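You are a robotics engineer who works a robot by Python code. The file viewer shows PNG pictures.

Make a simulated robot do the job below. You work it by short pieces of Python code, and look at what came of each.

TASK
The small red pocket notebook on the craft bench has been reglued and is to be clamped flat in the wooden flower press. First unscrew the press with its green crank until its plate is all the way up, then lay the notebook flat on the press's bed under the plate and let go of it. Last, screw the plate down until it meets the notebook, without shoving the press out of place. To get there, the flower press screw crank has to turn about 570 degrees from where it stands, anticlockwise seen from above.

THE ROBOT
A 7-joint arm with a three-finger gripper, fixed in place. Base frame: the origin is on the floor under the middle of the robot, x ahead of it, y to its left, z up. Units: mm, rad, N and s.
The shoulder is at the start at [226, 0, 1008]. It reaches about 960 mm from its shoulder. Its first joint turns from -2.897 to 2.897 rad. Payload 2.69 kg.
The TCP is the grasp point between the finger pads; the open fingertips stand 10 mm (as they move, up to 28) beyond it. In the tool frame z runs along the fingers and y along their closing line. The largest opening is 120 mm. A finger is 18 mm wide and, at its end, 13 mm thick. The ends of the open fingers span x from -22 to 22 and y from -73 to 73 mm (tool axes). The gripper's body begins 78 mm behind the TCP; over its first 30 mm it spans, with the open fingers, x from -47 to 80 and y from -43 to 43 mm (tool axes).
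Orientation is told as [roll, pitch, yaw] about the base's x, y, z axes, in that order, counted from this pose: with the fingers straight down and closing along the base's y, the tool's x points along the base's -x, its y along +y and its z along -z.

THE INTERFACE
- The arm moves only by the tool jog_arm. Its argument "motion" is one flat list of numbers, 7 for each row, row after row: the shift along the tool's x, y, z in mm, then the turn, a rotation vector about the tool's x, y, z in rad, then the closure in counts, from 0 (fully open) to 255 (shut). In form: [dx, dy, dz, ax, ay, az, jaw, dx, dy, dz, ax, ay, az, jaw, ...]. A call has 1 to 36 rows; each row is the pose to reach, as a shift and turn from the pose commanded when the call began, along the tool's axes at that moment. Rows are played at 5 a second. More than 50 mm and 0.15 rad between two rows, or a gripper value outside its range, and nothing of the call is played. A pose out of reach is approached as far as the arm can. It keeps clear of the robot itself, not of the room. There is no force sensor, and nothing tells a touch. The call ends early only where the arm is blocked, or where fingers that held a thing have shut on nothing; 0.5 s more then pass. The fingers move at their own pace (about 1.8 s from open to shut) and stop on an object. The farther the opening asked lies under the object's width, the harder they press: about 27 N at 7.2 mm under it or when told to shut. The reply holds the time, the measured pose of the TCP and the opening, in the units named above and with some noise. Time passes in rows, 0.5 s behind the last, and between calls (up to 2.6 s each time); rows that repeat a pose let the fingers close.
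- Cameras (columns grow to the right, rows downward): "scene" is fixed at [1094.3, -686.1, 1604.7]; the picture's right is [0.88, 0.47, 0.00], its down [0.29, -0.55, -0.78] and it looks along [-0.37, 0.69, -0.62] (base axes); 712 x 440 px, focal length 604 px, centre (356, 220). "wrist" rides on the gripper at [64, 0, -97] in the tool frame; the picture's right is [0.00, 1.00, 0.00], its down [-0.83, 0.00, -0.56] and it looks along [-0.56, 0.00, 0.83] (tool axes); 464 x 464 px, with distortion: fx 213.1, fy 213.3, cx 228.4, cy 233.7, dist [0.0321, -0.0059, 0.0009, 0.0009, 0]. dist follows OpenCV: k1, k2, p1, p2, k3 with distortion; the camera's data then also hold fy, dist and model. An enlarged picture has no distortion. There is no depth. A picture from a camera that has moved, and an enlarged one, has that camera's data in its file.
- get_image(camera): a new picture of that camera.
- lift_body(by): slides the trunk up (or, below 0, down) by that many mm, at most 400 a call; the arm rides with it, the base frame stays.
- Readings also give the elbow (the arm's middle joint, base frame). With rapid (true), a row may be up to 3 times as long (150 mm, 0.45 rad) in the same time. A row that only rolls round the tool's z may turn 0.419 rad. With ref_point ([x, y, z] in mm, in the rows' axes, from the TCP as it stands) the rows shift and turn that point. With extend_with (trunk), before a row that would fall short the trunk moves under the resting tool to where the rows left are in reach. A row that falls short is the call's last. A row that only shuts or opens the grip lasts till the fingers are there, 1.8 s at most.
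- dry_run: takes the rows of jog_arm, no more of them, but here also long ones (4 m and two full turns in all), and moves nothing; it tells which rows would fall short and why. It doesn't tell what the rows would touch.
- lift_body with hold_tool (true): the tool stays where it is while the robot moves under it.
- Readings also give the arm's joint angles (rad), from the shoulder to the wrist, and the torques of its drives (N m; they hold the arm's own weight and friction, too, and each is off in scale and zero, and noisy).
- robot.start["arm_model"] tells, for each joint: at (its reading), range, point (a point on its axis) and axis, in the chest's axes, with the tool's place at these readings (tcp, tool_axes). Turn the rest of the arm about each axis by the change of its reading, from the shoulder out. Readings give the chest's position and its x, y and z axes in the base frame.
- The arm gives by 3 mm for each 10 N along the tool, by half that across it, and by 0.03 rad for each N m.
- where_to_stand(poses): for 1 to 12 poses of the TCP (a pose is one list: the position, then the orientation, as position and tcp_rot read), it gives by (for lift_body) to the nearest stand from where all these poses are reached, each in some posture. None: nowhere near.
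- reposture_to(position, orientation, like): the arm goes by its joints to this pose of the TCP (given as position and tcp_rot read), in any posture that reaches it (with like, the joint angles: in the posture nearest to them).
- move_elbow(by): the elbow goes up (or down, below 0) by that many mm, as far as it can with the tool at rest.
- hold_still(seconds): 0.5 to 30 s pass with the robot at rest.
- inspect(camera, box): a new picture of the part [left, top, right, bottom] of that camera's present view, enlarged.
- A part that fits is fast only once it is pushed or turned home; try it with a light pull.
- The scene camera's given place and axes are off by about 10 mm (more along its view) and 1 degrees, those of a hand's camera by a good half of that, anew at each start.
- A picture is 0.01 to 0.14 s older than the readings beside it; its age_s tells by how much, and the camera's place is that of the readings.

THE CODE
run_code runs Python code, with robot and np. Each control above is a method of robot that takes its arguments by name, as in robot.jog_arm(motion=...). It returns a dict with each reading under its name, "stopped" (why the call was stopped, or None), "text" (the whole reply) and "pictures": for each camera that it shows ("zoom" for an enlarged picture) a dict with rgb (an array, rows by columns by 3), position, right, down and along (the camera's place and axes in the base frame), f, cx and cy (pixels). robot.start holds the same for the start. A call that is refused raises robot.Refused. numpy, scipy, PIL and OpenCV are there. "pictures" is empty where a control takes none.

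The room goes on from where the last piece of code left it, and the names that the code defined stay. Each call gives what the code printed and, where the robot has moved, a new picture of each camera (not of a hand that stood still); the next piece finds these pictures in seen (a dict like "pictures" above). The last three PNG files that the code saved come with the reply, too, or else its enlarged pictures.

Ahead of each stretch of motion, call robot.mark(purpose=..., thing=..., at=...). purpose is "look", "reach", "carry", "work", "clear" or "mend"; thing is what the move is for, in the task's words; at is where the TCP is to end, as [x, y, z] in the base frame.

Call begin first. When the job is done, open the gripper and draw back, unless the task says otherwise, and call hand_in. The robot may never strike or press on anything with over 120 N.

Request:
begin()

```text
The code runs in /workdir/runs/start0.
t: 0.0
position: [428.7, 337.4, 1030.3]
tcp_rot: [0.0, 0.002, 0.0]
opening: 119.8
joint angles: [0.007, 1.88, -1.073, 1.922, -1.086, 1.899, -1.065]
joint torques: [-0.64, 14.33, 8.09, -4.11, 0.0, 0.11, 0.2]
elbow: [562.5, 30.3, 1135.8]
trunk travel left (down, up): [-585.0, 28.0]
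chest position: [127.5, -0.4, 1009.5]
chest axes: [[1.0, -0.0004, 0.0], [0.0004, 1.0, 0.0], [0.0, 0.0, 1.0]]
at 0 s; pictures: scene, wrist
```

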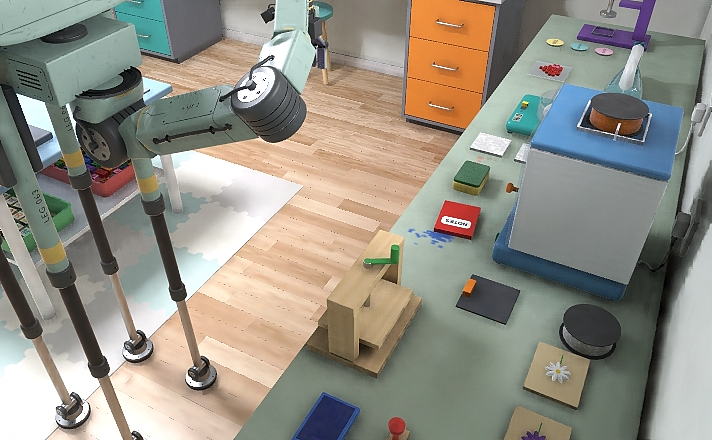

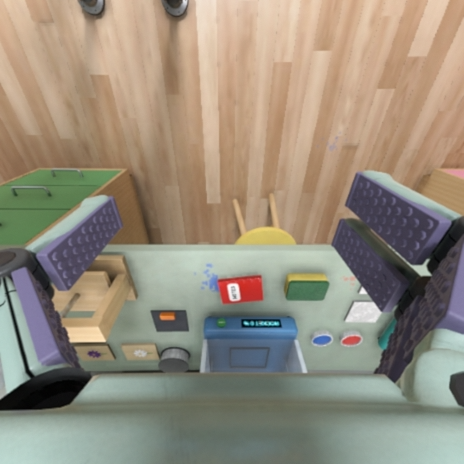

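```python
import json
print({k:v for k,v in robot.start.items() if k not in('pictures',)})
for c,p in robot.start['pictures'].items():
    print(c,{k:v for k,v in p.items() if k!='rgb'})
z1=robot.inspect(camera='scene',box=[290,215,450,385])
z2=robot.inspect(camera='scene',box=[400,170,520,260])
z3=robot.inspect(camera='wrist',box=[30,240,150,360])
for z in (z1,z2,z3):
    print({k:(v if k!='rgb' else v.shape) for k,v in z['pictures']['zoom'].items()})
```

```text
{'stopped': None, 'text': 't: 0.0\nposition: [428.7, 337.4, 1030.3]\ntcp_rot: [0.0, 0.002, 0.0]\nopening: 119.8\njoint angles: [0.007, 1.88, -1.073, 1.922, -1.086, 1.899, -1.065]\njoint torques: [-0.64, 14.33, 8.09, -4.11, 0.0, 0.11, 0.2]\nelbow: [562.5, 30.3, 1135.8]\ntrunk travel left (down, up): [-585.0, 28.0]\nchest position: [127.5, -0.4, 1009.5]\nchest axes: [[1.0, -0.0004, 0.0], [0.0004, 1.0, 0.0], [0.0, 0.0, 1.0]]', 't': 0.0, 'position': [428.7, 337.4, 1030.3], 'tcp_rot': [0.0, 0.002, 0.0], 'opening': 119.8, 'joint angles': [0.007, 1.88, -1.073, 1.922, -1.086, 1.899, -1.065], 'joint torques': [-0.64, 14.33, 8.09, -4.11, 0.0, 0.11, 0.2], 'elbow': [562.5, 30.3, 1135.8], 'trunk travel left (down, up)': [-585.0, 28.0], 'chest position': [127.5, -0.4, 1009.5], 'chest axes': [[1.0, -0.0004, 0.0], [0.0004, 1.0, 0.0], [0.0, 0.0, 1.0]], 'arm_model': {'at': [0.00646, 1.87955, -1.07285, 1.92126, -1.08525, 1.89944, -1.06517], 'range': [[-2.86234, 2.86234], [-1.15192, 2.16421], [-2.56563, 2.56563], [0.03491, 2.56563], [-2.86234, 2.86234], [-2.00713, 2.00713], [-3.00197, 3.00197]], 'point': [[100.0, 0.0, 100.0], [100.0, 0.0, 0.0], [202.9, -0.7, 32.8], [438.1, 28.8, 125.4], [415.2, 134.7, 178.2], [303.0, 337.4, 257.3], [303.0, 337.4, 187.3]], 'axis': [[0.0, 0.0, -1.0], [-0.0064, -1.0, 0.0], [0.9527, -0.0061, 0.3039],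 [-0.27, -0.4759, 0.837], [-0.4581, 0.8281, 0.323], [-0.875, -0.4841, 0.0], [-0.0001, 0.0002, -1.0]], 'slides': [False, False, False, False, False, False, False], 'tcp': [303.0, 337.4, 21.9], 'tool_axes': [[-1.0, 0.0003, 0.0001], [0.0003, 1.0, 0.0002], [-0.0001, 0.0002, -1.0]]}}
scene {'position': array([1094.3, -686.1, 1604.7]), 'right': array([0.8808, 0.4735, 0.    ]), 'down': array([ 0.294 , -0.5468, -0.7839]), 'along': array([-0.3712,  0.6905, -0.6209]), 'f': 604.4, 'cx': 356.0, 'cy': 220.0, 'age_s': 0.027}
wrist {'position': array([ 365. ,  337.8, 1127.2]), 'right': array([-2.3e-03,  1.0e+00, -3.0e-04]), 'down': array([0.8319, 0.0021, 0.5551]), 'along': array([ 0.555 ,  0.001 , -0.8319]), 'f': 213.1, 'cx': 228.4, 'cy': 233.7, 'fy': 213.3, 'dist': array([ 0.0321, -0.0059,  0.0009,  0.0009,  0.    ]), 'model': 'radial', 'age_s': 0.027}
{'position': array([1094.3, -686.1, 1604.7]), 'right': array([0.8808, 0.4735, 0.    ]), 'down': array([ 0.294 , -0.5468, -0.7839]), 'along': array([-0.3712,  0.6905, -0.6209]), 'f': 1564.4, 'cx': 319.8, 'cy': 12.9, 'age_s': 0.027, 'rgb': (440, 712, 3)}
{'position': array([1094.3, -686.1, 1604.7]), 'right': array([0.8808, 0.4735, 0.    ]), 'down': array([ 0.294 , -0.5468, -0.7839]), 'along': array([-0.3712,  0.6905, -0.6209]), 'f': 2955.1, 'cx': -152.4, 'cy': 244.4, 'age_s': 0.027, 'rgb': (440, 712, 3)}
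{'position': array([ 365. ,  337.8, 1127.2]), 'right': array([-2.3e-03,  1.0e+00, -3.0e-04]), 'down': array([0.8319, 0.0021, 0.5551]), 'along': array([ 0.555 ,  0.001 , -0.8319]), 'f': 835.8, 'cx': 765.2, 'cy': -23.6, 'age_s': 0.027, 'rgb': (464, 464, 3)}
at 0 s; pictures: 002_zoom.png, 003_zoom.png, 004_zoom.png
```

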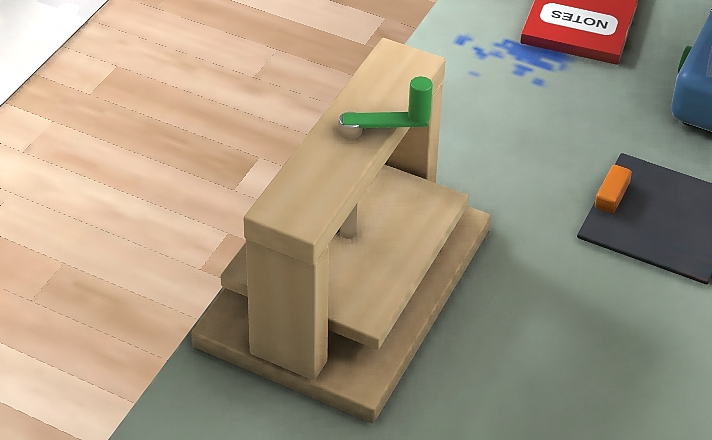

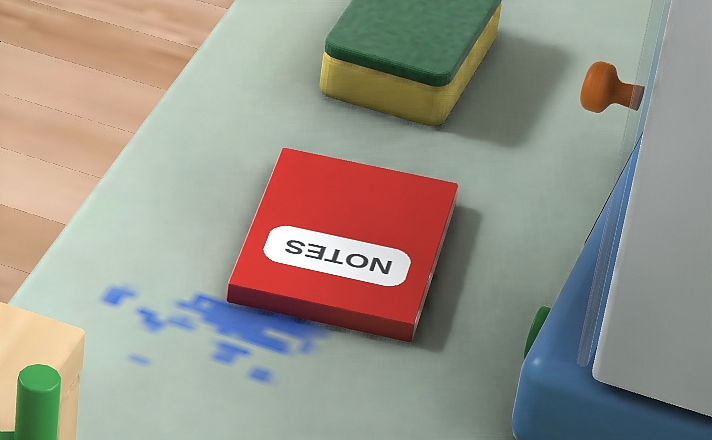

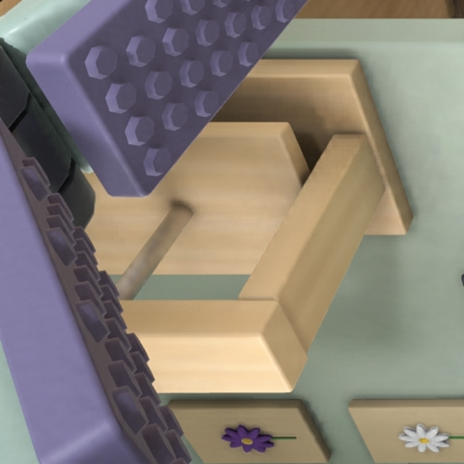

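```python
import cv2
from PIL import Image
from scipy.spatial.transform import Rotation as Rot
def ray(p,u,v):
    if 'dist' in p and p['dist'] is not None:
        K=np.array([[p['f'],0,p['cx']],[0,p.get('fy',p['f']),p['cy']],[0,0,1]])
        x,y=cv2.undistortPoints(np.array([[[u,v]]],float),K,np.array(p['dist']))[0,0]
    else:
        x=(u-p['cx'])/p['f'];y=(v-p['cy'])/p['f']
    d=np.array(p['along'])+x*np.array(p['right'])+y*np.array(p['down'])
    return np.array(p['position'],float),d/np.linalg.norm(d)
def atz(p,u,v,z):
    o,d=ray(p,u,v);return o+d*(z-o[2])/d[2]
def tri(*obs):
    A=np.zeros((3,3));b=np.zeros(3);rs=[]
    for p,u,v in obs:
        o,d=ray(p,u,v);M=np.eye(3)-np.outer(d,d);A+=M;b+=M@o;rs.append((o,M))
    X=np.linalg.solve(A,b)
    return X.round(1),[round(float(np.linalg.norm(M@(X-o))),1) for o,M in rs]
def proj(p,X):
    X=np.atleast_2d(np.array(X,float))-p['position']
    c=np.stack([X@p['right'],X@p['down'],X@p['along']],1)
    if 'dist' in p and p['dist'] is not None:
        K=np.array([[p['f'],0,p['cx']],[0,p.get('fy',p['f']),p['cy']],[0,0,1]])
        return cv2.projectPoints(c,np.zeros(3),np.zeros(3),K,np.array(p['dist']))[0][:,0]
    return np.stack([p['cx']+p['f']*c[:,0]/c[:,2],p['cy']+p['f']*c[:,1]/c[:,2]],1)
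def zoom(cam,box): return robot.inspect(camera=cam,box=box)['pictures']['zoom']
S1=z1['pictures']['zoom'];S2=z2['pictures']['zoom'];W3=z3['pictures']['zoom']
W4=zoom('wrist',[195,245,285,335])
W5=zoom('wrist',[110,290,200,380])
print('base corner',tri((S1,489,214),(W3,411,218)))
print('beam corner far',tri((S1,445,58),(W3,291,391)))
print('beam corner near',tri((S1,384,38),(W3,262,334)))
```

```text
base corner (array([811.8, 103.6, 753.1]), [2.7, 2.7])
beam corner far (array([771.5, 100.8, 893.9]), [0.2, 0.2])
beam corner near (array([723.5, 101.6, 893.4]), [0.3, 0.3])
at 0 s; pictures: 005_zoom.png, 006_zoom.png
```

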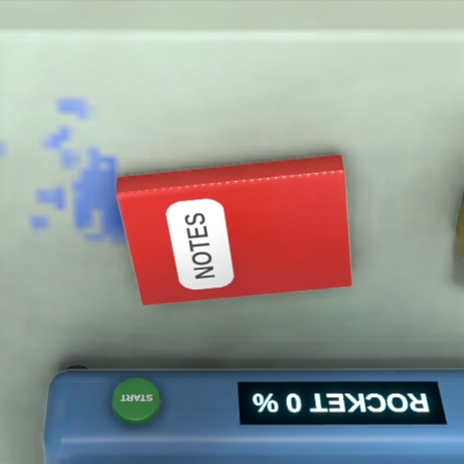

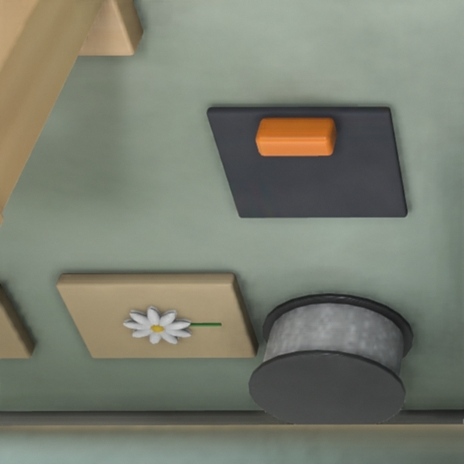

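```python
for n,a,b in [('lx ly',(228,283),(117,194)),('lx hy',(283,148),(344,170)),('hx hy',(458,184),(352,286)),('hx ly',(415,324),(143,305)),('bot lx ly',(227,302),(118,178))]:
    print(n,tri((S2,*a),(W4,*b)))
print('spot',tri((S2,118,296),(W4,72,106)),tri((S2,261,375),(W4,41,223)))
print('mat',tri((S1,621,154),(W5,390,107)),tri((S1,578,236),(W5,208,109)))
print('screw foot',tri((S1,348,233),(W3,181,211)))
S6=zoom('scene',[345,225,425,285]); S7=zoom('scene',[295,290,430,385]); S8=zoom('scene',[340,255,430,325])
```

```text
lx ly (array([753.8, 312.1, 758.5]), [0.2, 0.2])
lx hy (array([737.7, 418.7, 759.1]), [0.3, 0.3])
hx hy (array([821. , 430.6, 758.7]), [1.0, 1.0])
hx ly (array([837.7, 324.2, 757.5]), [1.1, 1.1])
bot lx ly (array([754.3, 312.1, 747.5]), [0.2, 0.2])
spot (array([708.6, 292.3, 747.3]), [0.1, 0.1]) (array([786.8, 272.8, 746.8]), [0.2, 0.2])
mat (array([876.6, 220.6, 747. ]), [1.2, 1.2]) (array([878.5, 121.5, 746.8]), [1.0, 1.0])
screw foot (array([ 7.484e+02, -7.000e-01,  7.992e+02]), [0.0, 0.0])
at 0 s; pictures: 007_zoom.png, 008_zoom.png, 009_zoom.png
```

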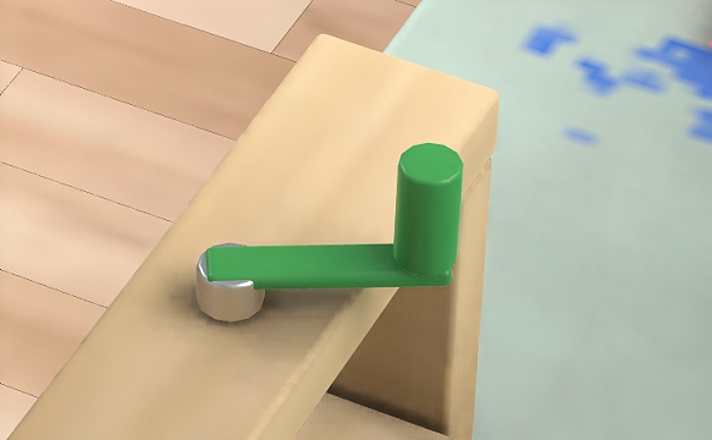

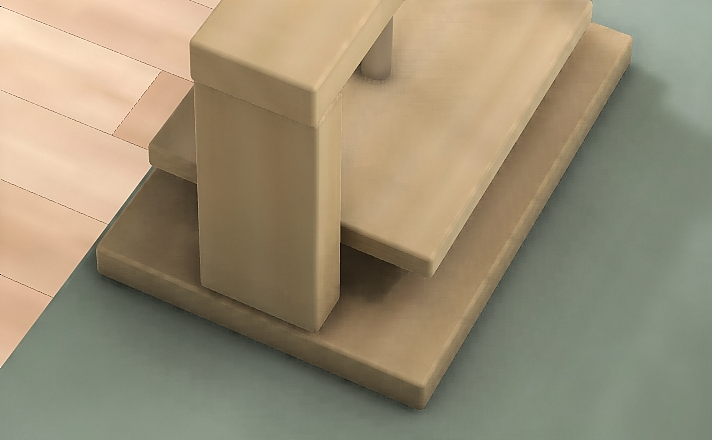

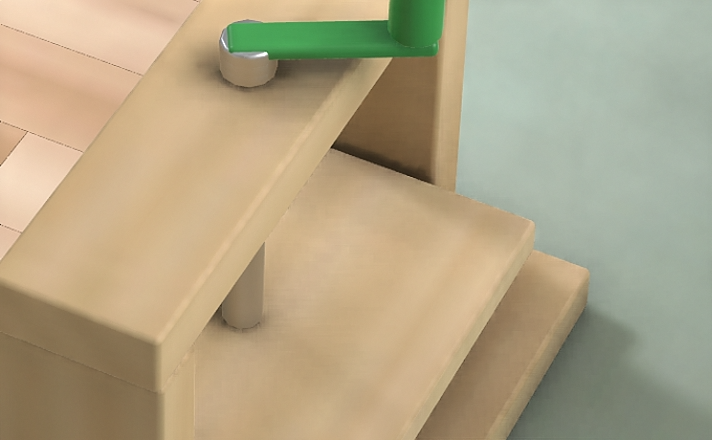

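```python
np.set_printoptions(suppress=True,precision=3,linewidth=150)
print('beam',[atz(S1,*q,893.6).round(1) for q in [(384,38),(445,58),(314,250),(244,216)]])
print('base bottom',[atz(S7,*q,746).round(1) for q in [(98,274),(423,409),(630,62)]])
for z in (758,760,762): print('base top',z,[atz(S7,*q,z).round(1) for q in [(96,248),(425,386),(632,36)]],'post',[atz(S7,*q,z).round(1) for q in [(201,285),(317,333),(339,298)]])
for z in (799,): print('plate top',z,[atz(S7,*q,z).round(1) for q in [(148,146),(433,260)]],atz(S8,535,221,z))
for z in (787,789): print('plate bot',z,[atz(S7,*q,z).round(1) for q in [(150,164),(431,278)]])
print('W3 plate',[atz(W3,*q,799).round(1) for q in [(289,122),(200,274)]],'base',[atz(W3,*q,760).round(1) for q in [(355,77),(405,234)]], atz(W3,358,59,746),'bench edge',atz(W3,400,18,746),atz(W3,400,50,746),atz(S7,0,368,746),atz(W4,230,32,746))
for z in (905,910,915,920): print(z,'hub',atz(S6,230,264,z),'knob bot',atz(S6,424,257,z))
for z in (940,945,950,955): print(z,'knob top',atz(S6,430,163,z))
AM=robot.start['arm_model']
def fk(q,chest=np.array([127.5,-0.4,1009.5])):
    R=np.eye(3);t=np.zeros(3);pts=[]
    for i in range(7):
        a=np.array(AM['axis'][i]);p=np.array(AM['point'][i])
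        pts.append(R@p+t+chest)
        Ri=Rot.from_rotvec(a/np.linalg.norm(a)*(q[i]-AM['at'][i])).as_matrix()
        t=R@(p-Ri@p)+t;R=R@Ri
    return R@np.array(AM['tcp'])+t+chest,R@np.array(AM['tool_axes']).T,pts
print(fk(robot.start['joint angles']))
print(robot.where_to_stand(poses=[[803,0,935,0,0,0],[693,0,935,0,0,0],[748,55,935,0,0,0],[748,-55,935,0,0,0],[790,30,1020,0,0,0]])['text'])
```

```text
beam [array([723.5, 101. , 893.6]), array([771.4, 101.4, 893.6]), array([ 777.2, -103.7,  893.6]), array([724.6, -99.1, 893.6])]
base bottom [array([ 680.3, -103.3,  746. ]), array([ 820.3, -100.2,  746. ]), array([817.5,  98.9, 746. ])]
base top 758 [array([ 678.7, -100.9,  758. ]), array([820.1, -98.9, 758. ]), array([816.2, 102.1, 758. ])] post [array([723.6, -97.3, 758. ]), array([773.5, -96.4, 758. ]), array([773. , -77.9, 758. ])]
base top 760 [array([ 679.7, -102.3,  760. ]), array([ 820.8, -100.3,  760. ]), array([816.9, 100.3, 760. ])] post [array([724.5, -98.7, 760. ]), array([774.2, -97.8, 760. ]), array([773.8, -79.3, 760. ])]
base top 762 [array([ 680.6, -103.7,  762. ]), array([ 821.4, -101.6,  762. ]), array([817.5,  98.4, 762. ])] post [array([ 725.4, -100.1,  762. ]), array([775. , -99.2, 762. ]), array([774.5, -80.7, 762. ])]
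plate top 799 [array([689.8, -77.4, 799. ]), array([810.7, -75.5, 799. ])] [807.602  74.523 799.   ]
plate bot 787 [array([689.3, -75.9, 787. ]), array([809.6, -74.4, 787. ])]
plate bot 789 [array([690.2, -77.3, 789. ]), array([810.3, -75.9, 789. ])]
W3 plate [array([678.1,  84. , 799. ]), array([806.4, -11.3, 799. ])] base [array([680. , 102.8, 760. ]), array([816.5,  99.2, 760. ])] [678.213  99.338 746.   ] bench edge [648.201 131.19  746.   ] [671.397 125.621 746.   ] [ 671.611 -158.926  746.   ] [666.087 363.647 746.   ]
905 hub [747.576   1.755 905.   ] knob bot [786.544  25.47  905.   ]
910 hub [750.054  -3.16  910.   ] knob bot [788.743  20.385 910.   ]
915 hub [752.532  -8.075 915.   ] knob bot [790.942  15.3   915.   ]
920 hub [755.009 -12.991 920.   ] knob bot [793.142  10.215 920.   ]
940 knob top [789.424  19.395 940.   ]
945 knob top [791.718  14.088 945.   ]
950 knob top [794.011   8.781 950.   ]
955 knob top [796.304   3.475 955.   ]
(array([ 430.629,  336.951, 1031.333]), array([[-1.   ,  0.001,  0.001],
       [ 0.001,  1.   ,  0.001],
       [-0.001,  0.001, -1.   ]]), [array([ 227.5,   -0.4, 1109.5]), array([ 227.5,   -0.4, 1009.5]), array([ 330.385,   -1.155, 1042.346]), array([ 565.56 ,   28.22 , 1135.048]), array([ 542.615,  134.138, 1187.793]), array([ 430.344,  336.861, 1266.733]), array([ 430.429,  336.888, 1196.733])])
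by: 0.0
at 0 s; pictures: scene, wrist
```

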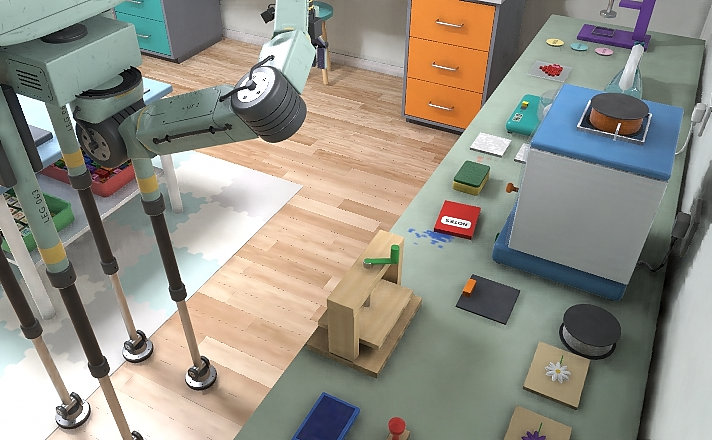

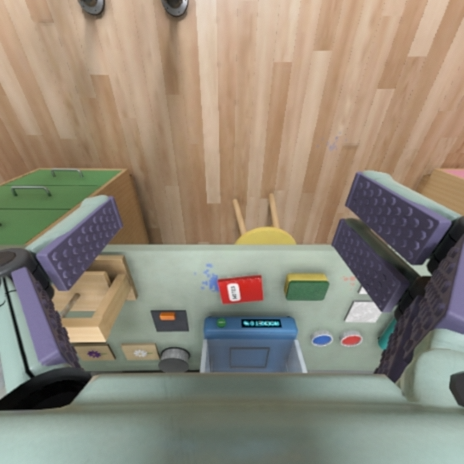

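```python
R0=np.diag([-1.,1.,-1.])
def Rm(rpy): return Rot.from_euler('xyz',rpy).as_matrix()@R0
def rpy(R): return Rot.from_matrix(R@R0.T).as_euler('xyz')
cmd={'p':np.array([428.7,337.4,1030.3]),'R':Rm([0,0,0]),'j':0}
def rows_of(poses):
    out=[]
    for p,R,j in poses:
        out+=list(cmd['R'].T@(np.array(p)-cmd['p']))+list(Rot.from_matrix(cmd['R'].T@R).as_rotvec())+[float(j)]
    return [float(x) for x in out]
def line(p,R=None,j=None,step=35,astep=0.11,start=None,nmin=1,ease=True,jramp=False):
    p0,Ra,j0=start if start else (cmd['p'],cmd['R'],cmd['j'])
    p=np.array(p,float);R=Ra if R is None else R;j=j0 if j is None else j
    rv=Rot.from_matrix(Ra.T@R).as_rotvec()
    k=1.35 if ease else 1
    n=max(nmin,int(np.ceil(k*max(np.linalg.norm(p-p0)/step,np.linalg.norm(rv)/astep))))
    out=[]
    for i in range(1,n+1):
        s=i/n
        if ease: s=0.4*s+0.6*(0.5-0.5*np.cos(np.pi*s))
        out.append((p0+(p-p0)*s,Ra@Rot.from_rotvec(rv*s).as_matrix(),(j0+(j-j0)*i/n) if jramp else j))
    return out
log=[]
def play(poses):
    r=robot.jog_arm(motion=rows_of(poses))
    if r['stopped'] is None:
        cmd['p'],cmd['R'],cmd['j']=np.array(poses[-1][0],float),poses[-1][1],poses[-1][2]
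    else: print('STOPPED',r['stopped'])
    print(r['text']);print('cmd',cmd['p'],rpy(cmd['R']),cmd['j']);log.append(r)
    return r
def dry(poses): print(robot.dry_run(motion=rows_of(poses))['text'])
P=line([715,85,1020],j=100,step=45)
dry(P+line([787,23,990],start=P[-1]))
robot.mark(purpose='reach',thing='green crank of the flower press',at=[787,23,942])
r=play(P)
```

```text
every row is in reach
t: 2.8
position: [715.5, 86.6, 1020.0]
tcp_rot: [0.003, 0.004, 0.0]
opening: 73.2
joint angles: [0.674, 1.885, -1.225, 1.588, -1.23, 1.894, -2.115]
joint torques: [0.07, 17.82, 8.37, -3.14, -0.1, -0.07, 0.31]
elbow: [514.3, -185.0, 1131.3]
joints allow a turn about the tool's z of: [5.236, -0.873]
trunk travel left (down, up): [-585.0, 28.0]
chest position: [127.5, -0.3, 1009.5]
chest axes: [[1.0, 0.0, 0.0], [0.0, 1.0, 0.0], [0.0, 0.0, 1.0]]
cmd [ 715.   85. 1020.] [0. 0. 0.] 100
at 3 s; pictures: scene, wrist
```

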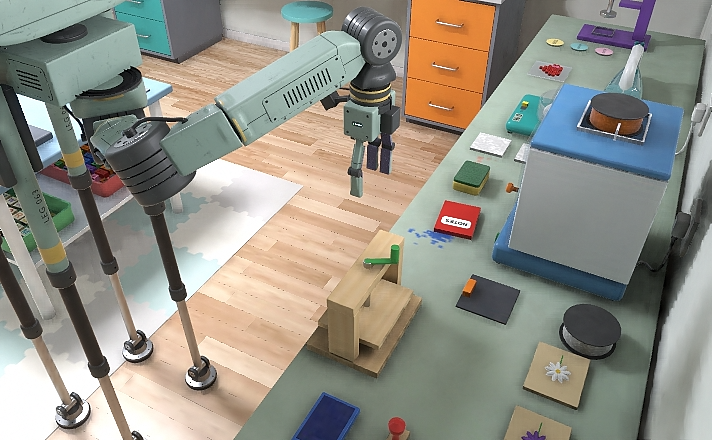

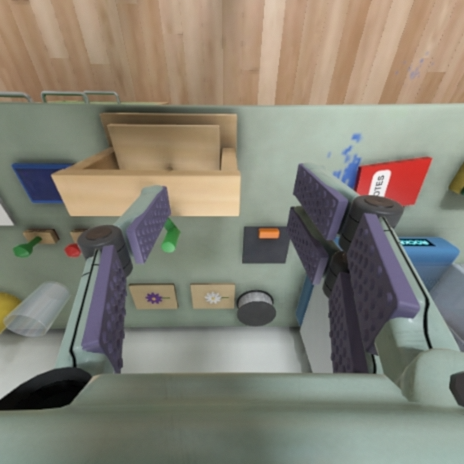

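```python
B=dict(seen)
B1=zoom('wrist',[120,170,220,270]);B2=zoom('wrist',[45,70,255,280]);B3=zoom('scene',[325,120,425,205])
```

```text
at 3 s; pictures: 015_zoom.png, 016_zoom.png, 017_zoom.png
```

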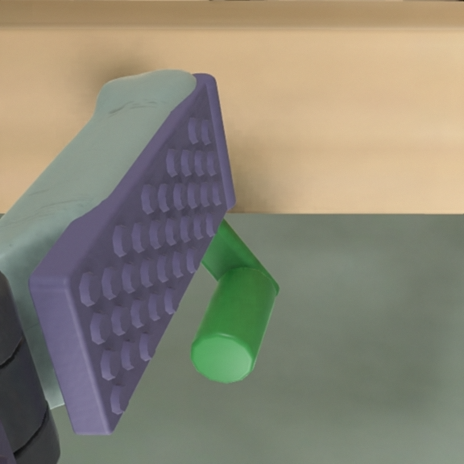

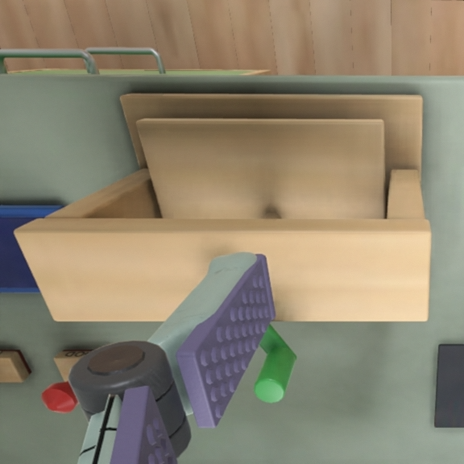

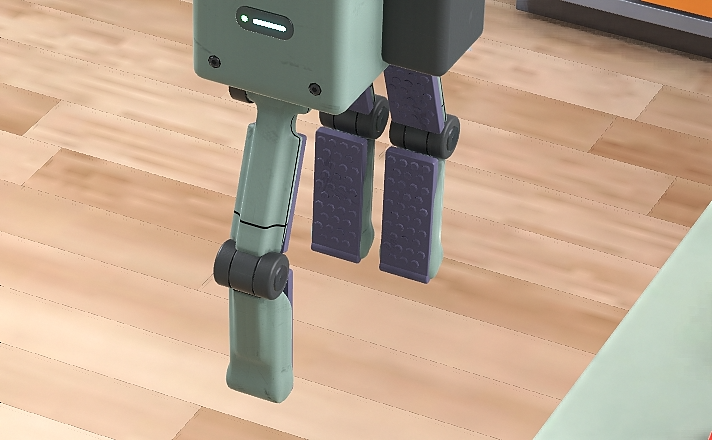

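```python
B4=zoom('wrist',[325,115,445,235]);B5=zoom('wrist',[180,210,300,330]);B6=zoom('scene',[440,265,630,415])
```

```text
at 3 s; pictures: 018_zoom.png, 019_zoom.png, 020_zoom.png
```

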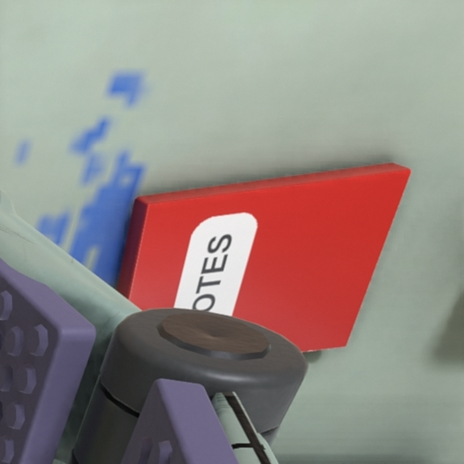

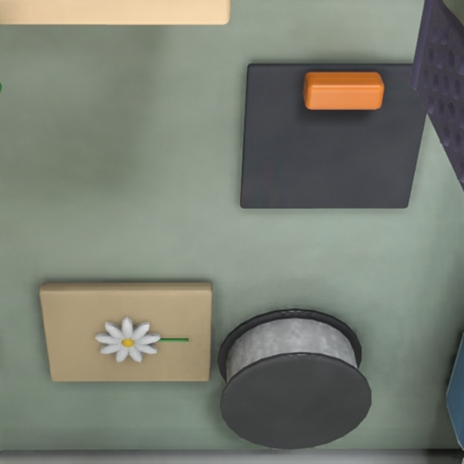

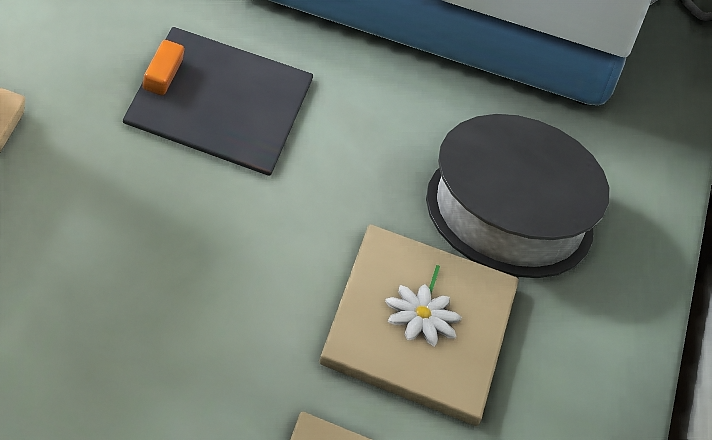

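```python
from scipy.optimize import least_squares
def corr(p,x):
    A=np.stack([p['right'],p['down'],p['along']],1)
    A2=A@Rot.from_rotvec(x[3:6]).as_matrix()
    q=dict(p);q['position']=np.array(p['position'])+A@x[:3];q['right'],q['down'],q['along']=A2.T
    return q
OBS={
'nb1':[('s',S2,228,283),('A',W4,117,194),('B',B4,148,203)],
'nb2':[('s',S2,283,148),('A',W4,344,170),('B',B4,411,169)],
'nb3':[('s',S2,458,184),('A',W4,352,286),('B',B4,346,346)],
'nb4':[('s',S2,415,324),('A',W4,143,305)],
'nb1b':[('s',S2,227,302),('A',W4,118,178),('B',B4,135,197)],
'spot':[('s',S2,118,296),('A',W4,72,106),('B',B4,126,85)],
'mat1':[('s',B6,123,120),('A',W5,207,111),('B',B5,247,66)],
'mat2':[('s',B6,271,171),('A',W5,239,217),('B',B5,240,208)],
'mat3':[('s',B6,313,73),('A',W5,408,217),('B',B5,408,208)],
'flower':[('s',B6,423,312),('A',W5,158,329),('B',B5,128,343)],
'tile1':[('s',B6,518,278),('A',W5,253,358),('B',B5,209,381)],
'tile2':[('s',B6,482,417),('A',W5,92,358),('B',B5,51,381)],
'beam_hx_hy':[('s',S6,499,92),('A',W3,291,392),('B',B2,428,321)],
'beam_lx_hy':[('s',S6,321,33),('A',W3,262,334),('B',B2,431,232)],
'beam_hx_ly':[('s',S7,315,93),('B',B2,53,321)],
'beam_lx_ly':[('s',S7,190,40),('B',B2,14,231)],
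'plate_lx_ly':[('s',S7,148,146),('B',B2,137,124)],
'knobtop':[('s',S6,430,163),('B',B1,222,360)],
}
def BA(OBS,known={}):
    names=list(OBS);views=sorted({o[0] for n in names for o in OBS[n]}-{'s'})
    X0=[known[n][0] if n in known else tri(*[o[1:] for o in OBS[n]])[0] for n in names]
    nv=len(views)
    def cam(x,v,p):
        if v=='s': return corr(p,x[:6])
        k=12+6*views.index(v);return corr(p,x[6:12]+x[k:k+6])
    def res(x):
        r=list(x[:3]/[8,8,14])+list(x[3:6]/0.015)+list(x[6:9]/4)+list(x[9:12]/0.008)
        for k in range(nv): r+=list(x[12+6*k:15+6*k]/0.5)+list(x[15+6*k:18+6*k]/0.002)
        X=x[12+6*nv:].reshape(-1,3)
        for n,Xi in zip(names,X):
            if n in known: r+=list((Xi-known[n][0])/known[n][1])
            for v,p,u,w in OBS[n]: r+=list((proj(cam(x,v,p),Xi)[0]-[u,w])/1.5)
        return np.array(r)
    s=least_squares(res,np.r_[np.zeros(12+6*nv),np.ravel(X0)],loss='soft_l1',x_scale='jac')
    x=s.x;sd=np.sqrt(np.diag(np.linalg.inv(s.jac.T@s.jac)))
    print('cost',s.cost,'scene',x[:6],'wrist',x[6:12],sd[6:12])
    X=x[12+6*nv:].reshape(-1,3);SD=sd[12+6*nv:].reshape(-1,3)
    for n,Xi,si in zip(names,X,SD): print(n,Xi.round(1),si.round(1),[round(float(np.linalg.norm(proj(cam(x,v,p),Xi)[0]-[u,w])),1) for v,p,u,w in OBS[n]])
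    return x[:6],x[6:12],dict(zip(names,X))
xs,xw,PT=BA(OBS)
for q in [(311,250),(359,263),(380,270),(428,284)]:
    o,d=ray(corr(B3,xs),*q);print(o+d*((86.6+36.6-o[1])/d[1]))
```

```text
cost 6.477881988397044 scene [-0.108 -0.523  6.376 -0.003  0.005  0.007] wrist [-0.388  0.306 -0.036 -0.     0.004 -0.003] [3.833 3.818 3.757 0.005 0.005 0.004]
nb1 [759.8 313.9 753.4] [4.7 4.8 4.6] [0.2, 0.8, 0.5]
nb2 [744.5 422.1 752.5] [4.8 4.8 4.8] [0.4, 0.3, 0.3]
nb3 [827.9 434.2 752.5] [4.8 4.9 5.1] [0.4, 0.1, 0.4]
nb4 [844.1 326.2 752.5] [4.7 4.9 4.8] [0.5, 0.6]
nb1b [760.3 313.9 742.4] [4.7 4.8 4.6] [0.4, 0.8, 0.3]
spot [714.1 294.1 742.5] [4.7 4.8 4.4] [1.6, 1.2, 0.4]
mat1 [883.3 121.7 744.9] [4.7 4.8 4.6] [0.4, 0.5, 0.7]
mat2 [982.2 122.2 745.8] [4.8 4.9 4.8] [1.0, 0.6, 0.5]
mat3 [981.9 222.3 745.3] [4.9 4.9 5. ] [0.5, 0.3, 0.4]
flower [1094.1   51.8  753.3] [5.1 4.9 5.1] [1.0, 0.7, 0.4]
tile1 [1138.   105.5  749.9] [5.2 5.  5.3] [0.4, 1.0, 1.8]
tile2 [1139.1   -2.8  749.8] [5.2 5.  5.2] [1.0, 0.4, 0.8]
beam_hx_hy [777.3 100.9 891.8] [4.2 4.3 4. ] [0.3, 0.7, 1.1]
beam_lx_hy [728.1 101.4 891.6] [4.2 4.3 4. ] [0.4, 0.8, 0.6]
beam_hx_ly [778.8 -99.8 892.2] [4.1 4.4 4.1] [0.9, 1.4]
beam_lx_ly [728.9 -98.4 892.9] [4.1 4.3 4. ] [0.4, 0.4]
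plate_lx_ly [693.6 -74.3 796.2] [4.5 4.6 4.4] [1.4, 1.9]
knobtop [792.7  23.4 934.6] [4.  4.2 3.9] [0.3, 0.3]
[ 687.064  123.2   1001.309]
[ 705.5   123.2  1001.66]
[ 713.504  123.2   1001.277]
[ 731.621  123.2   1001.22 ]
at 3 s; pictures: none, as the robot has not moved
```

```python
B7=zoom('wrist',[270,150,370,250]);B8=zoom('wrist',[270,200,370,300]);B9=zoom('wrist',[100,175,200,275])
```

```text
at 3 s; pictures: 021_zoom.png, 022_zoom.png, 023_zoom.png
```

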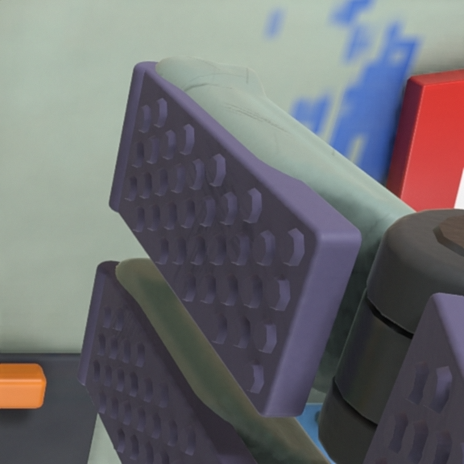

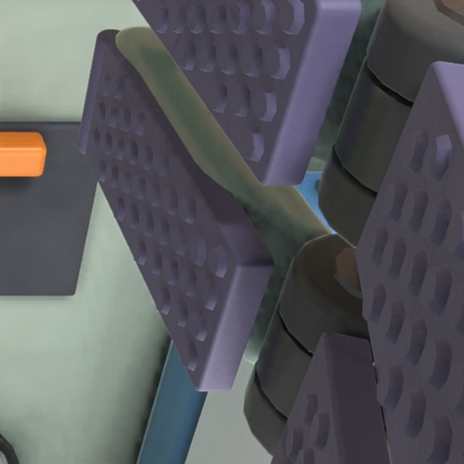

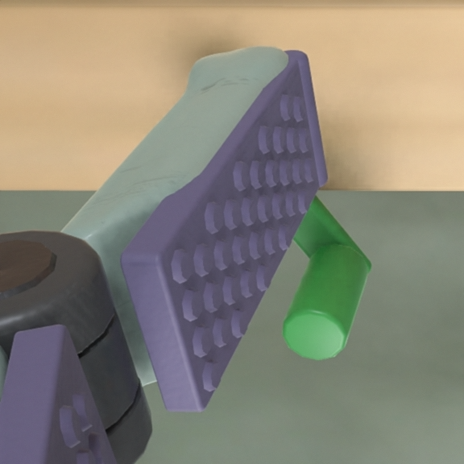

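```python
pB=np.array(log[0]['position']);RB=Rm(log[0]['tcp_rot'])
KN={}
def addf(n,t,obs,sz=6):
    OBS[n]=obs;KN[n]=(pB+RB@np.array(t),np.array([0.6,0.7,sz]))
addf('f1',[22,36.6,23],[('s',B3,310,250),('B',B7,135,64)])
addf('f2',[4,36.6,23],[('s',B3,359,263),('B',B7,109,206)])
addf('f3',[-4,36.6,23],[('s',B3,379,270),('B',B7,97,264)])
addf('f4',[-22,36.6,23],[('s',B3,428,284),('B',B7,79,382)])
addf('f5',[22,36.6,-22],[('s',B3,316,130),('B',B7,315,232)],15)
addf('f6',[4,36.6,-22],[('s',B3,365,143),('B',B7,264,416)],15)
addf('f7',[-4,36.6,-22],[('s',B3,385,150),('B',B8,241,263)],15)
addf('f8',[-22,36.6,-22],[('s',B3,435,163),('B',B8,197,390)],15)
addf('t1',[9,-36.6,23],[('B',B9,307,53)])
addf('t2',[-9,-36.6,23],[('B',B9,328,180)])
xs,xw,PT=BA(OBS,KN)
```

```text
cost 18.82030889171787 scene [-0.44   4.39  13.324 -0.003  0.011  0.002] wrist [-3.671  5.513  6.662 -0.003  0.006 -0.001] [0.953 1.501 2.11  0.005 0.005 0.004]
nb1 [768.4 311.5 753.2] [1.5 1.7 3. ] [0.2, 0.7, 0.5]
nb2 [753.2 419.4 752.4] [1.7 1.8 3.3] [0.3, 0.1, 0.3]
nb3 [836.1 431.3 753. ] [1.8 1.9 3.5] [0.7, 0.1, 0.5]
nb4 [852.  323.7 752.9] [1.7 1.8 3.2] [0.5, 0.5]
nb1b [768.9 311.6 742.3] [1.6 1.8 3. ] [0.2, 0.7, 0.4]
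spot [722.9 291.9 742. ] [1.6 1.8 2.9] [2.0, 1.4, 0.5]
mat1 [890.8 120.1 745.3] [1.8 1.8 3. ] [0.6, 0.6, 0.9]
mat2 [988.8 120.6 746.8] [2.2 1.9 3.3] [1.3, 0.7, 0.8]
mat3 [988.7 220.1 746.5] [2.1 2.  3.4] [0.4, 0.5, 0.6]
flower [1099.5   50.8  754.7] [2.6 2.1 3.5] [0.7, 0.7, 0.1]
tile1 [1143.3  104.2  751.6] [2.8 2.3 3.7] [0.3, 1.1, 1.5]
tile2 [1144.1   -3.4  751.4] [2.9 2.3 3.6] [1.4, 0.4, 1.2]
beam_hx_hy [784.9  98.6 890.9] [0.9 1.1 2.5] [0.3, 0.4, 1.1]
beam_lx_hy [736.2  99.1 890.3] [0.8 1.  2.4] [0.5, 0.8, 0.8]
beam_hx_ly [ 786.3 -100.4  890.8] [1.3 1.6 2.7] [0.7, 1.0]
beam_lx_ly [736.9 -99.1 891.3] [1.1 1.5 2.7] [0.2, 0.2]
plate_lx_ly [702.5 -74.9 795.2] [1.5 1.7 3.1] [1.1, 1.4]
knobtop [799.9  21.5 933.4] [0.9 0.8 2.4] [1.1, 1.0]
f1 [693.6 122.8 997.2] [0.3 0.4 2.4] [1.1, 0.4]
f2 [711.5 122.9 997.1] [0.3 0.4 2.4] [0.8, 0.4]
f3 [719.6 122.7 997.3] [0.4 0.4 2.3] [0.5, 0.3]
f4 [737.9 123.1 997.7] [0.5 0.4 2.4] [1.7, 0.7]
f5 [ 693.5  123.7 1044.1] [0.4 0.5 2.4] [1.9, 0.3]
f6 [ 711.4  124.6 1043.7] [0.4 0.5 2.4] [1.7, 0.4]
f7 [ 719.6  124.2 1044.6] [0.4 0.5 2.4] [1.7, 0.5]
f8 [ 737.3  124.4 1043.7] [0.4 0.5 2.4] [1.1, 0.3]
t1 [706.2  49.5 998.9] [0.6 0.6 2.7] [0.3]
t2 [724.2  49.4 998.1] [0.6 0.6 2.5] [0.3]
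at 3 s; pictures: none, as the robot has not moved
```

```python
r=play(line([799,21,978],j=160,step=35))
C=dict(seen);rC=r
C1=zoom('wrist',[165,120,305,260]);C2=zoom('scene',[355,195,440,280]);C3=zoom('wrist',[70,20,350,300])
```

```text
t: 4.3
position: [799.3, 20.4, 977.1]
tcp_rot: [0.005, 0.005, 0.0]
opening: 45.0
joint angles: [0.661, 1.861, -1.384, 1.33, -1.321, 1.815, -2.416]
joint torques: [0.55, 20.87, 8.56, -2.3, -0.07, 0.01, 0.31]
elbow: [515.7, -186.4, 1116.2]
joints allow a turn about the tool's z of: [5.411, -0.524]
trunk travel left (down, up): [-585.0, 28.0]
chest position: [127.5, -0.3, 1009.7]
chest axes: [[1.0, 0.0, 0.0001], [0.0, 1.0, 0.0], [-0.0001, 0.0, 1.0]]
cmd [799.  21. 978.] [0. 0. 0.] 160
at 4 s; pictures: scene, wrist, 025_zoom.png, 026_zoom.png, 027_zoom.png
```

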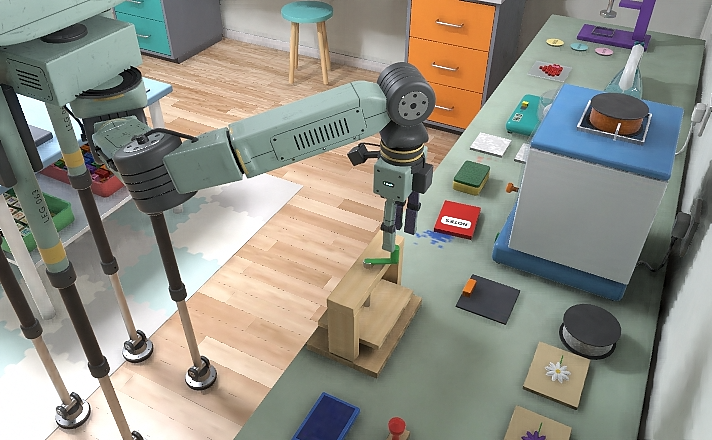

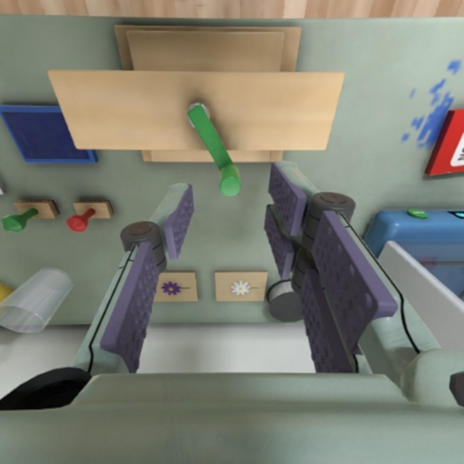

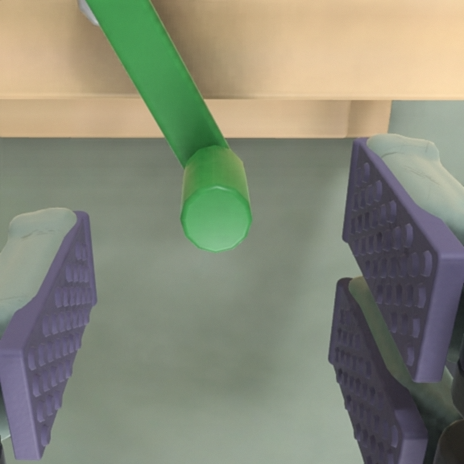

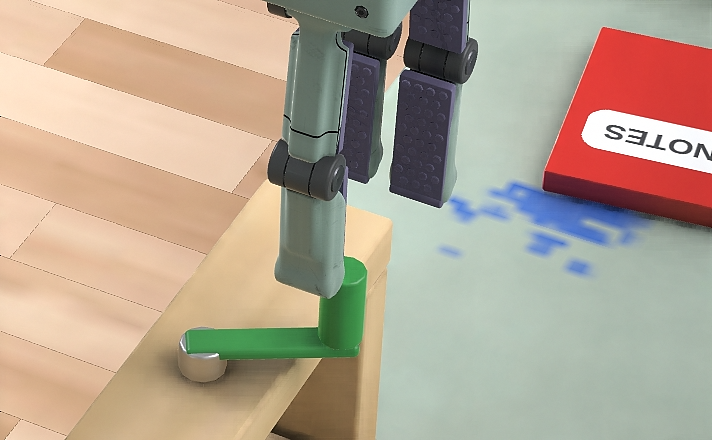

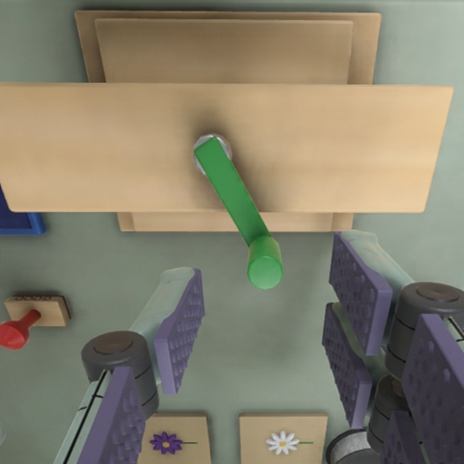

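```python
C4=zoom('wrist',[160,90,270,200]);C5=zoom('wrist',[30,15,190,175]);C6=zoom('wrist',[215,15,375,175])
```

```text
at 4 s; pictures: 029_zoom.png, 030_zoom.png, 031_zoom.png
```

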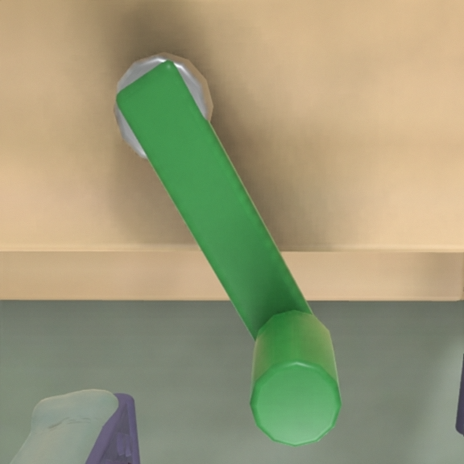

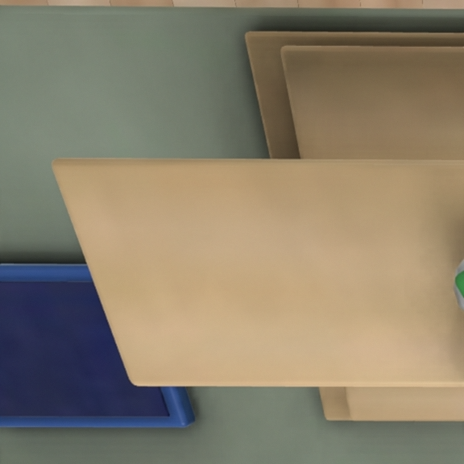

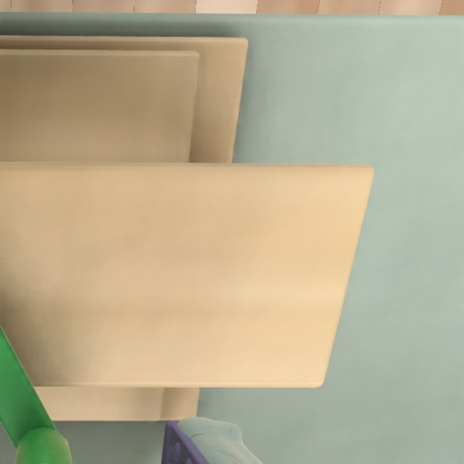

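```python
OBS['knobtop'].append(('C',C4,296,403))
OBS['beam_lx_ly'].append(('C',C5,51,159));OBS['beam_hx_ly'].append(('C',C5,132,387))
OBS['beam_lx_hy'].append(('C',C6,375,167));OBS['beam_hx_hy'].append(('C',C6,324,387))
OBS['plate_lx_ly'].append(('C',C5,280,46))
OBS['plate_lx_hy']=[('C',C6,200,52),('B',B2,384,125)]
OBS['base_lx_ly']=[('C',C5,245,32),('B',B2,120,98),('s',S7,96,248)]
OBS['base_lx_hy']=[('C',C6,248,39),('B',B2,423,100)]
OBS['base_hx_ly']=[('C',C5,326,421),('s',S7,425,386)]
OBS['base_hx_hy']=[('C',C6,196,420),('s',S7,632,36)]
OBS['arm1']=[('C',C4,115,96),('s',S6,208,277)]
OBS['arm2']=[('C',C4,171,60),('s',S6,207,247)]
OBS['flower'].append(('C',C3,283,443))
pB=np.array(rC['position']);RB=Rm(rC['tcp_rot'])
addf('g1',[22,22.5,26],[('C',C1,354,140)])
addf('g2',[4,22.5,26],[('C',C1,342,238),('s',C2,366,184)])
addf('g3',[-4,22.5,26],[('C',C1,337,281),('s',C2,389,193)])
addf('g4',[-22,22.5,26],[('C',C1,328,361),('s',C2,440,208)])
addf('g5',[9,-22.5,26],[('C',C1,89,212)])
addf('g6',[-9,-22.5,26],[('C',C1,97,302)])
xs,xw,PT=BA(OBS,KN)
c4=corr(C4,xw)
print('beam centre',np.mean([PT[k] for k in PT if k.startswith('beam')],0))
za=PT['arm1'][2]
print('hub',atz(c4,160,110,za-2),'knob base',atz(c4,293,347,za),'knob dia',atz(c4,250,403,PT['knobtop'][2]),atz(c4,342,403,PT['knobtop'][2]))
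```

```text
cost 26.963680790564034 scene [-1.923 -1.207 16.974 -0.008  0.012  0.009] wrist [-2.444  5.074  7.502 -0.002  0.    -0.001] [0.745 1.169 1.56  0.004 0.004 0.004]
nb1 [768.2 309.5 751.2] [1.4 1.3 2.3] [0.0, 0.6, 0.6]
nb2 [753.5 417.6 749.5] [1.6 1.4 2.6] [0.3, 0.1, 0.2]
nb3 [836.4 429.  750. ] [1.7 1.5 2.7] [0.9, 0.5, 0.4]
nb4 [851.7 321.4 750.7] [1.5 1.3 2.5] [0.4, 0.4]
nb1b [768.7 309.5 740.3] [1.4 1.3 2.3] [0.0, 0.5, 0.4]
spot [722.6 290.  740.2] [1.4 1.4 2.3] [2.5, 1.6, 0.4]
mat1 [889.4 117.7 744.6] [1.3 1.2 2.3] [0.8, 0.6, 1.0]
mat2 [987.2 117.9 745.9] [1.5 1.3 2.5] [1.3, 0.6, 0.9]
mat3 [987.6 217.2 744.9] [1.6 1.3 2.6] [0.5, 0.7, 0.7]
flower [1097.3   47.9  753.9] [1.7 1.3 2.6] [0.7, 1.0, 0.1, 0.7]
tile1 [1141.2  101.   750.5] [1.8 1.5 2.8] [0.3, 0.9, 1.4]
tile2 [1141.5   -6.4  751. ] [1.8 1.4 2.7] [1.2, 0.3, 1.5]
beam_hx_hy [784.2  97.7 890.5] [0.6 0.7 1.9] [0.9, 1.4, 0.8, 1.6]
beam_lx_hy [735.7  97.9 889.9] [0.6 0.7 1.8] [1.1, 0.8, 0.4, 0.8]
beam_hx_ly [ 784.8 -100.7  891.6] [0.7 0.9 1.9] [0.1, 1.5, 0.6]
beam_lx_ly [735.4 -99.4 892.4] [0.6 0.9 2. ] [0.3, 0.4, 0.2]
plate_lx_ly [700.7 -75.7 796.6] [1.  1.1 2.2] [0.2, 2.1, 0.7]
knobtop [798.7  20.9 933.3] [0.4 0.4 1.8] [0.3, 1.7, 0.7]
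f1 [693.4 122.7 996.4] [0.3 0.4 1.8] [1.1, 0.3]
f2 [711.4 122.8 996.3] [0.3 0.4 1.8] [0.9, 0.5]
f3 [719.4 122.6 996.4] [0.3 0.4 1.8] [0.5, 0.3]
f4 [737.7 122.9 996.8] [0.4 0.4 1.8] [1.6, 0.6]
f5 [ 693.4  123.9 1043.2] [0.4 0.6 1.9] [1.9, 0.3]
f6 [ 711.3  124.7 1042.8] [0.4 0.5 1.8] [1.6, 0.4]
f7 [ 719.5  124.3 1043.7] [0.4 0.5 1.8] [1.7, 0.5]
f8 [ 737.2  124.5 1042.8] [0.4 0.5 1.8] [1.0, 0.4]
t1 [706.1  49.3 997.7] [0.6 0.6 2.4] [0.3]
t2 [724.2  49.2 997. ] [0.6 0.5 2.1] [0.4]
plate_lx_hy [701.   72.1 797.1] [1.  1.2 4. ] [0.8, 1.9]
base_lx_ly [ 690.7 -100.7  758.7] [1.1 1.3 2.3] [0.3, 0.8, 0.1]
base_lx_hy [691.1  96.8 758.2] [1.2 1.5 4.4] [0.7, 1.5]
base_hx_ly [ 829.4 -100.7  759.2] [1.  1.3 2.3] [0.1, 0.1]
base_hx_hy [828.6  96.9 757.7] [1.1 1.4 2.5] [0.7, 0.6]
arm1 [757.7  -8.5 904.9] [0.5 0.5 1.8] [0.0, 0.0]
arm2 [752.7   0.8 904.5] [0.5 0.5 1.8] [0.1, 0.1]
g1 [777.3  42.9 953.5] [0.5 0.5 2.6] [0.1]
g2 [795.3  43.2 951.3] [0.4 0.4 1.8] [0.1, 0.5]
g3 [803.7  43.1 951.2] [0.4 0.4 1.8] [0.8, 0.9]
g4 [821.3  43.1 951.6] [0.4 0.4 1.8] [0.3, 0.3]
g5 [790.2  -1.8 952.1] [0.6 0.4 2.3] [0.1]
g6 [808.2  -2.  951.7] [0.6 0.4 2.1] [0.0]
beam centre [760.018  -1.13  891.119]
hub [759.922  -2.258 902.915] knob base [798.705  19.971 904.915] knob dia [798.799  12.883 933.292] [798.745  27.688 933.292]
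at 4 s; pictures: none, as the robot has not moved
```

```python
HC=np.array([759.8,-1.5]);RC=45.
def cpos(a,z=940.5): return np.array([HC[0]+RC*np.cos(np.radians(a)),HC[1]+RC*np.sin(np.radians(a)),z])
P=line(cpos(30),j=200,step=15)
P+=[(P[-1][0],P[-1][1],228)]
dry(P+[(cpos(a),cmd['R'],228) for a in range(45,400,15)])
robot.mark(purpose='reach',thing='green crank of the flower press',at=list(map(float,cpos(30))))
r=play(P)
D1=zoom('wrist',[160,110,300,250]);D2=zoom('scene',[345,215,430,300]);D3=zoom('scene',[295,290,430,385])
```

```text
every row is in reach
t: 6.3
position: [798.6, 20.3, 939.8]
tcp_rot: [0.005, 0.004, 0.0]
opening: 13.3
joint angles: [0.684, 1.812, -1.415, 1.389, -1.354, 1.765, -2.396]
joint torques: [-0.25, 20.14, 8.24, -2.76, 0.01, 0.19, 0.22]
elbow: [519.0, -193.3, 1101.5]
joints allow a turn about the tool's z of: [5.411, -0.524]
trunk travel left (down, up): [-585.0, 28.0]
chest position: [127.5, -0.3, 1009.7]
chest axes: [[1.0, 0.0, 0.0], [0.0, 1.0, 0.0], [0.0, 0.0, 1.0]]
cmd [798.771  21.    940.5  ] [0. 0. 0.] 228
at 6 s; pictures: scene, wrist, 034_zoom.png, 035_zoom.png, 036_zoom.png
```

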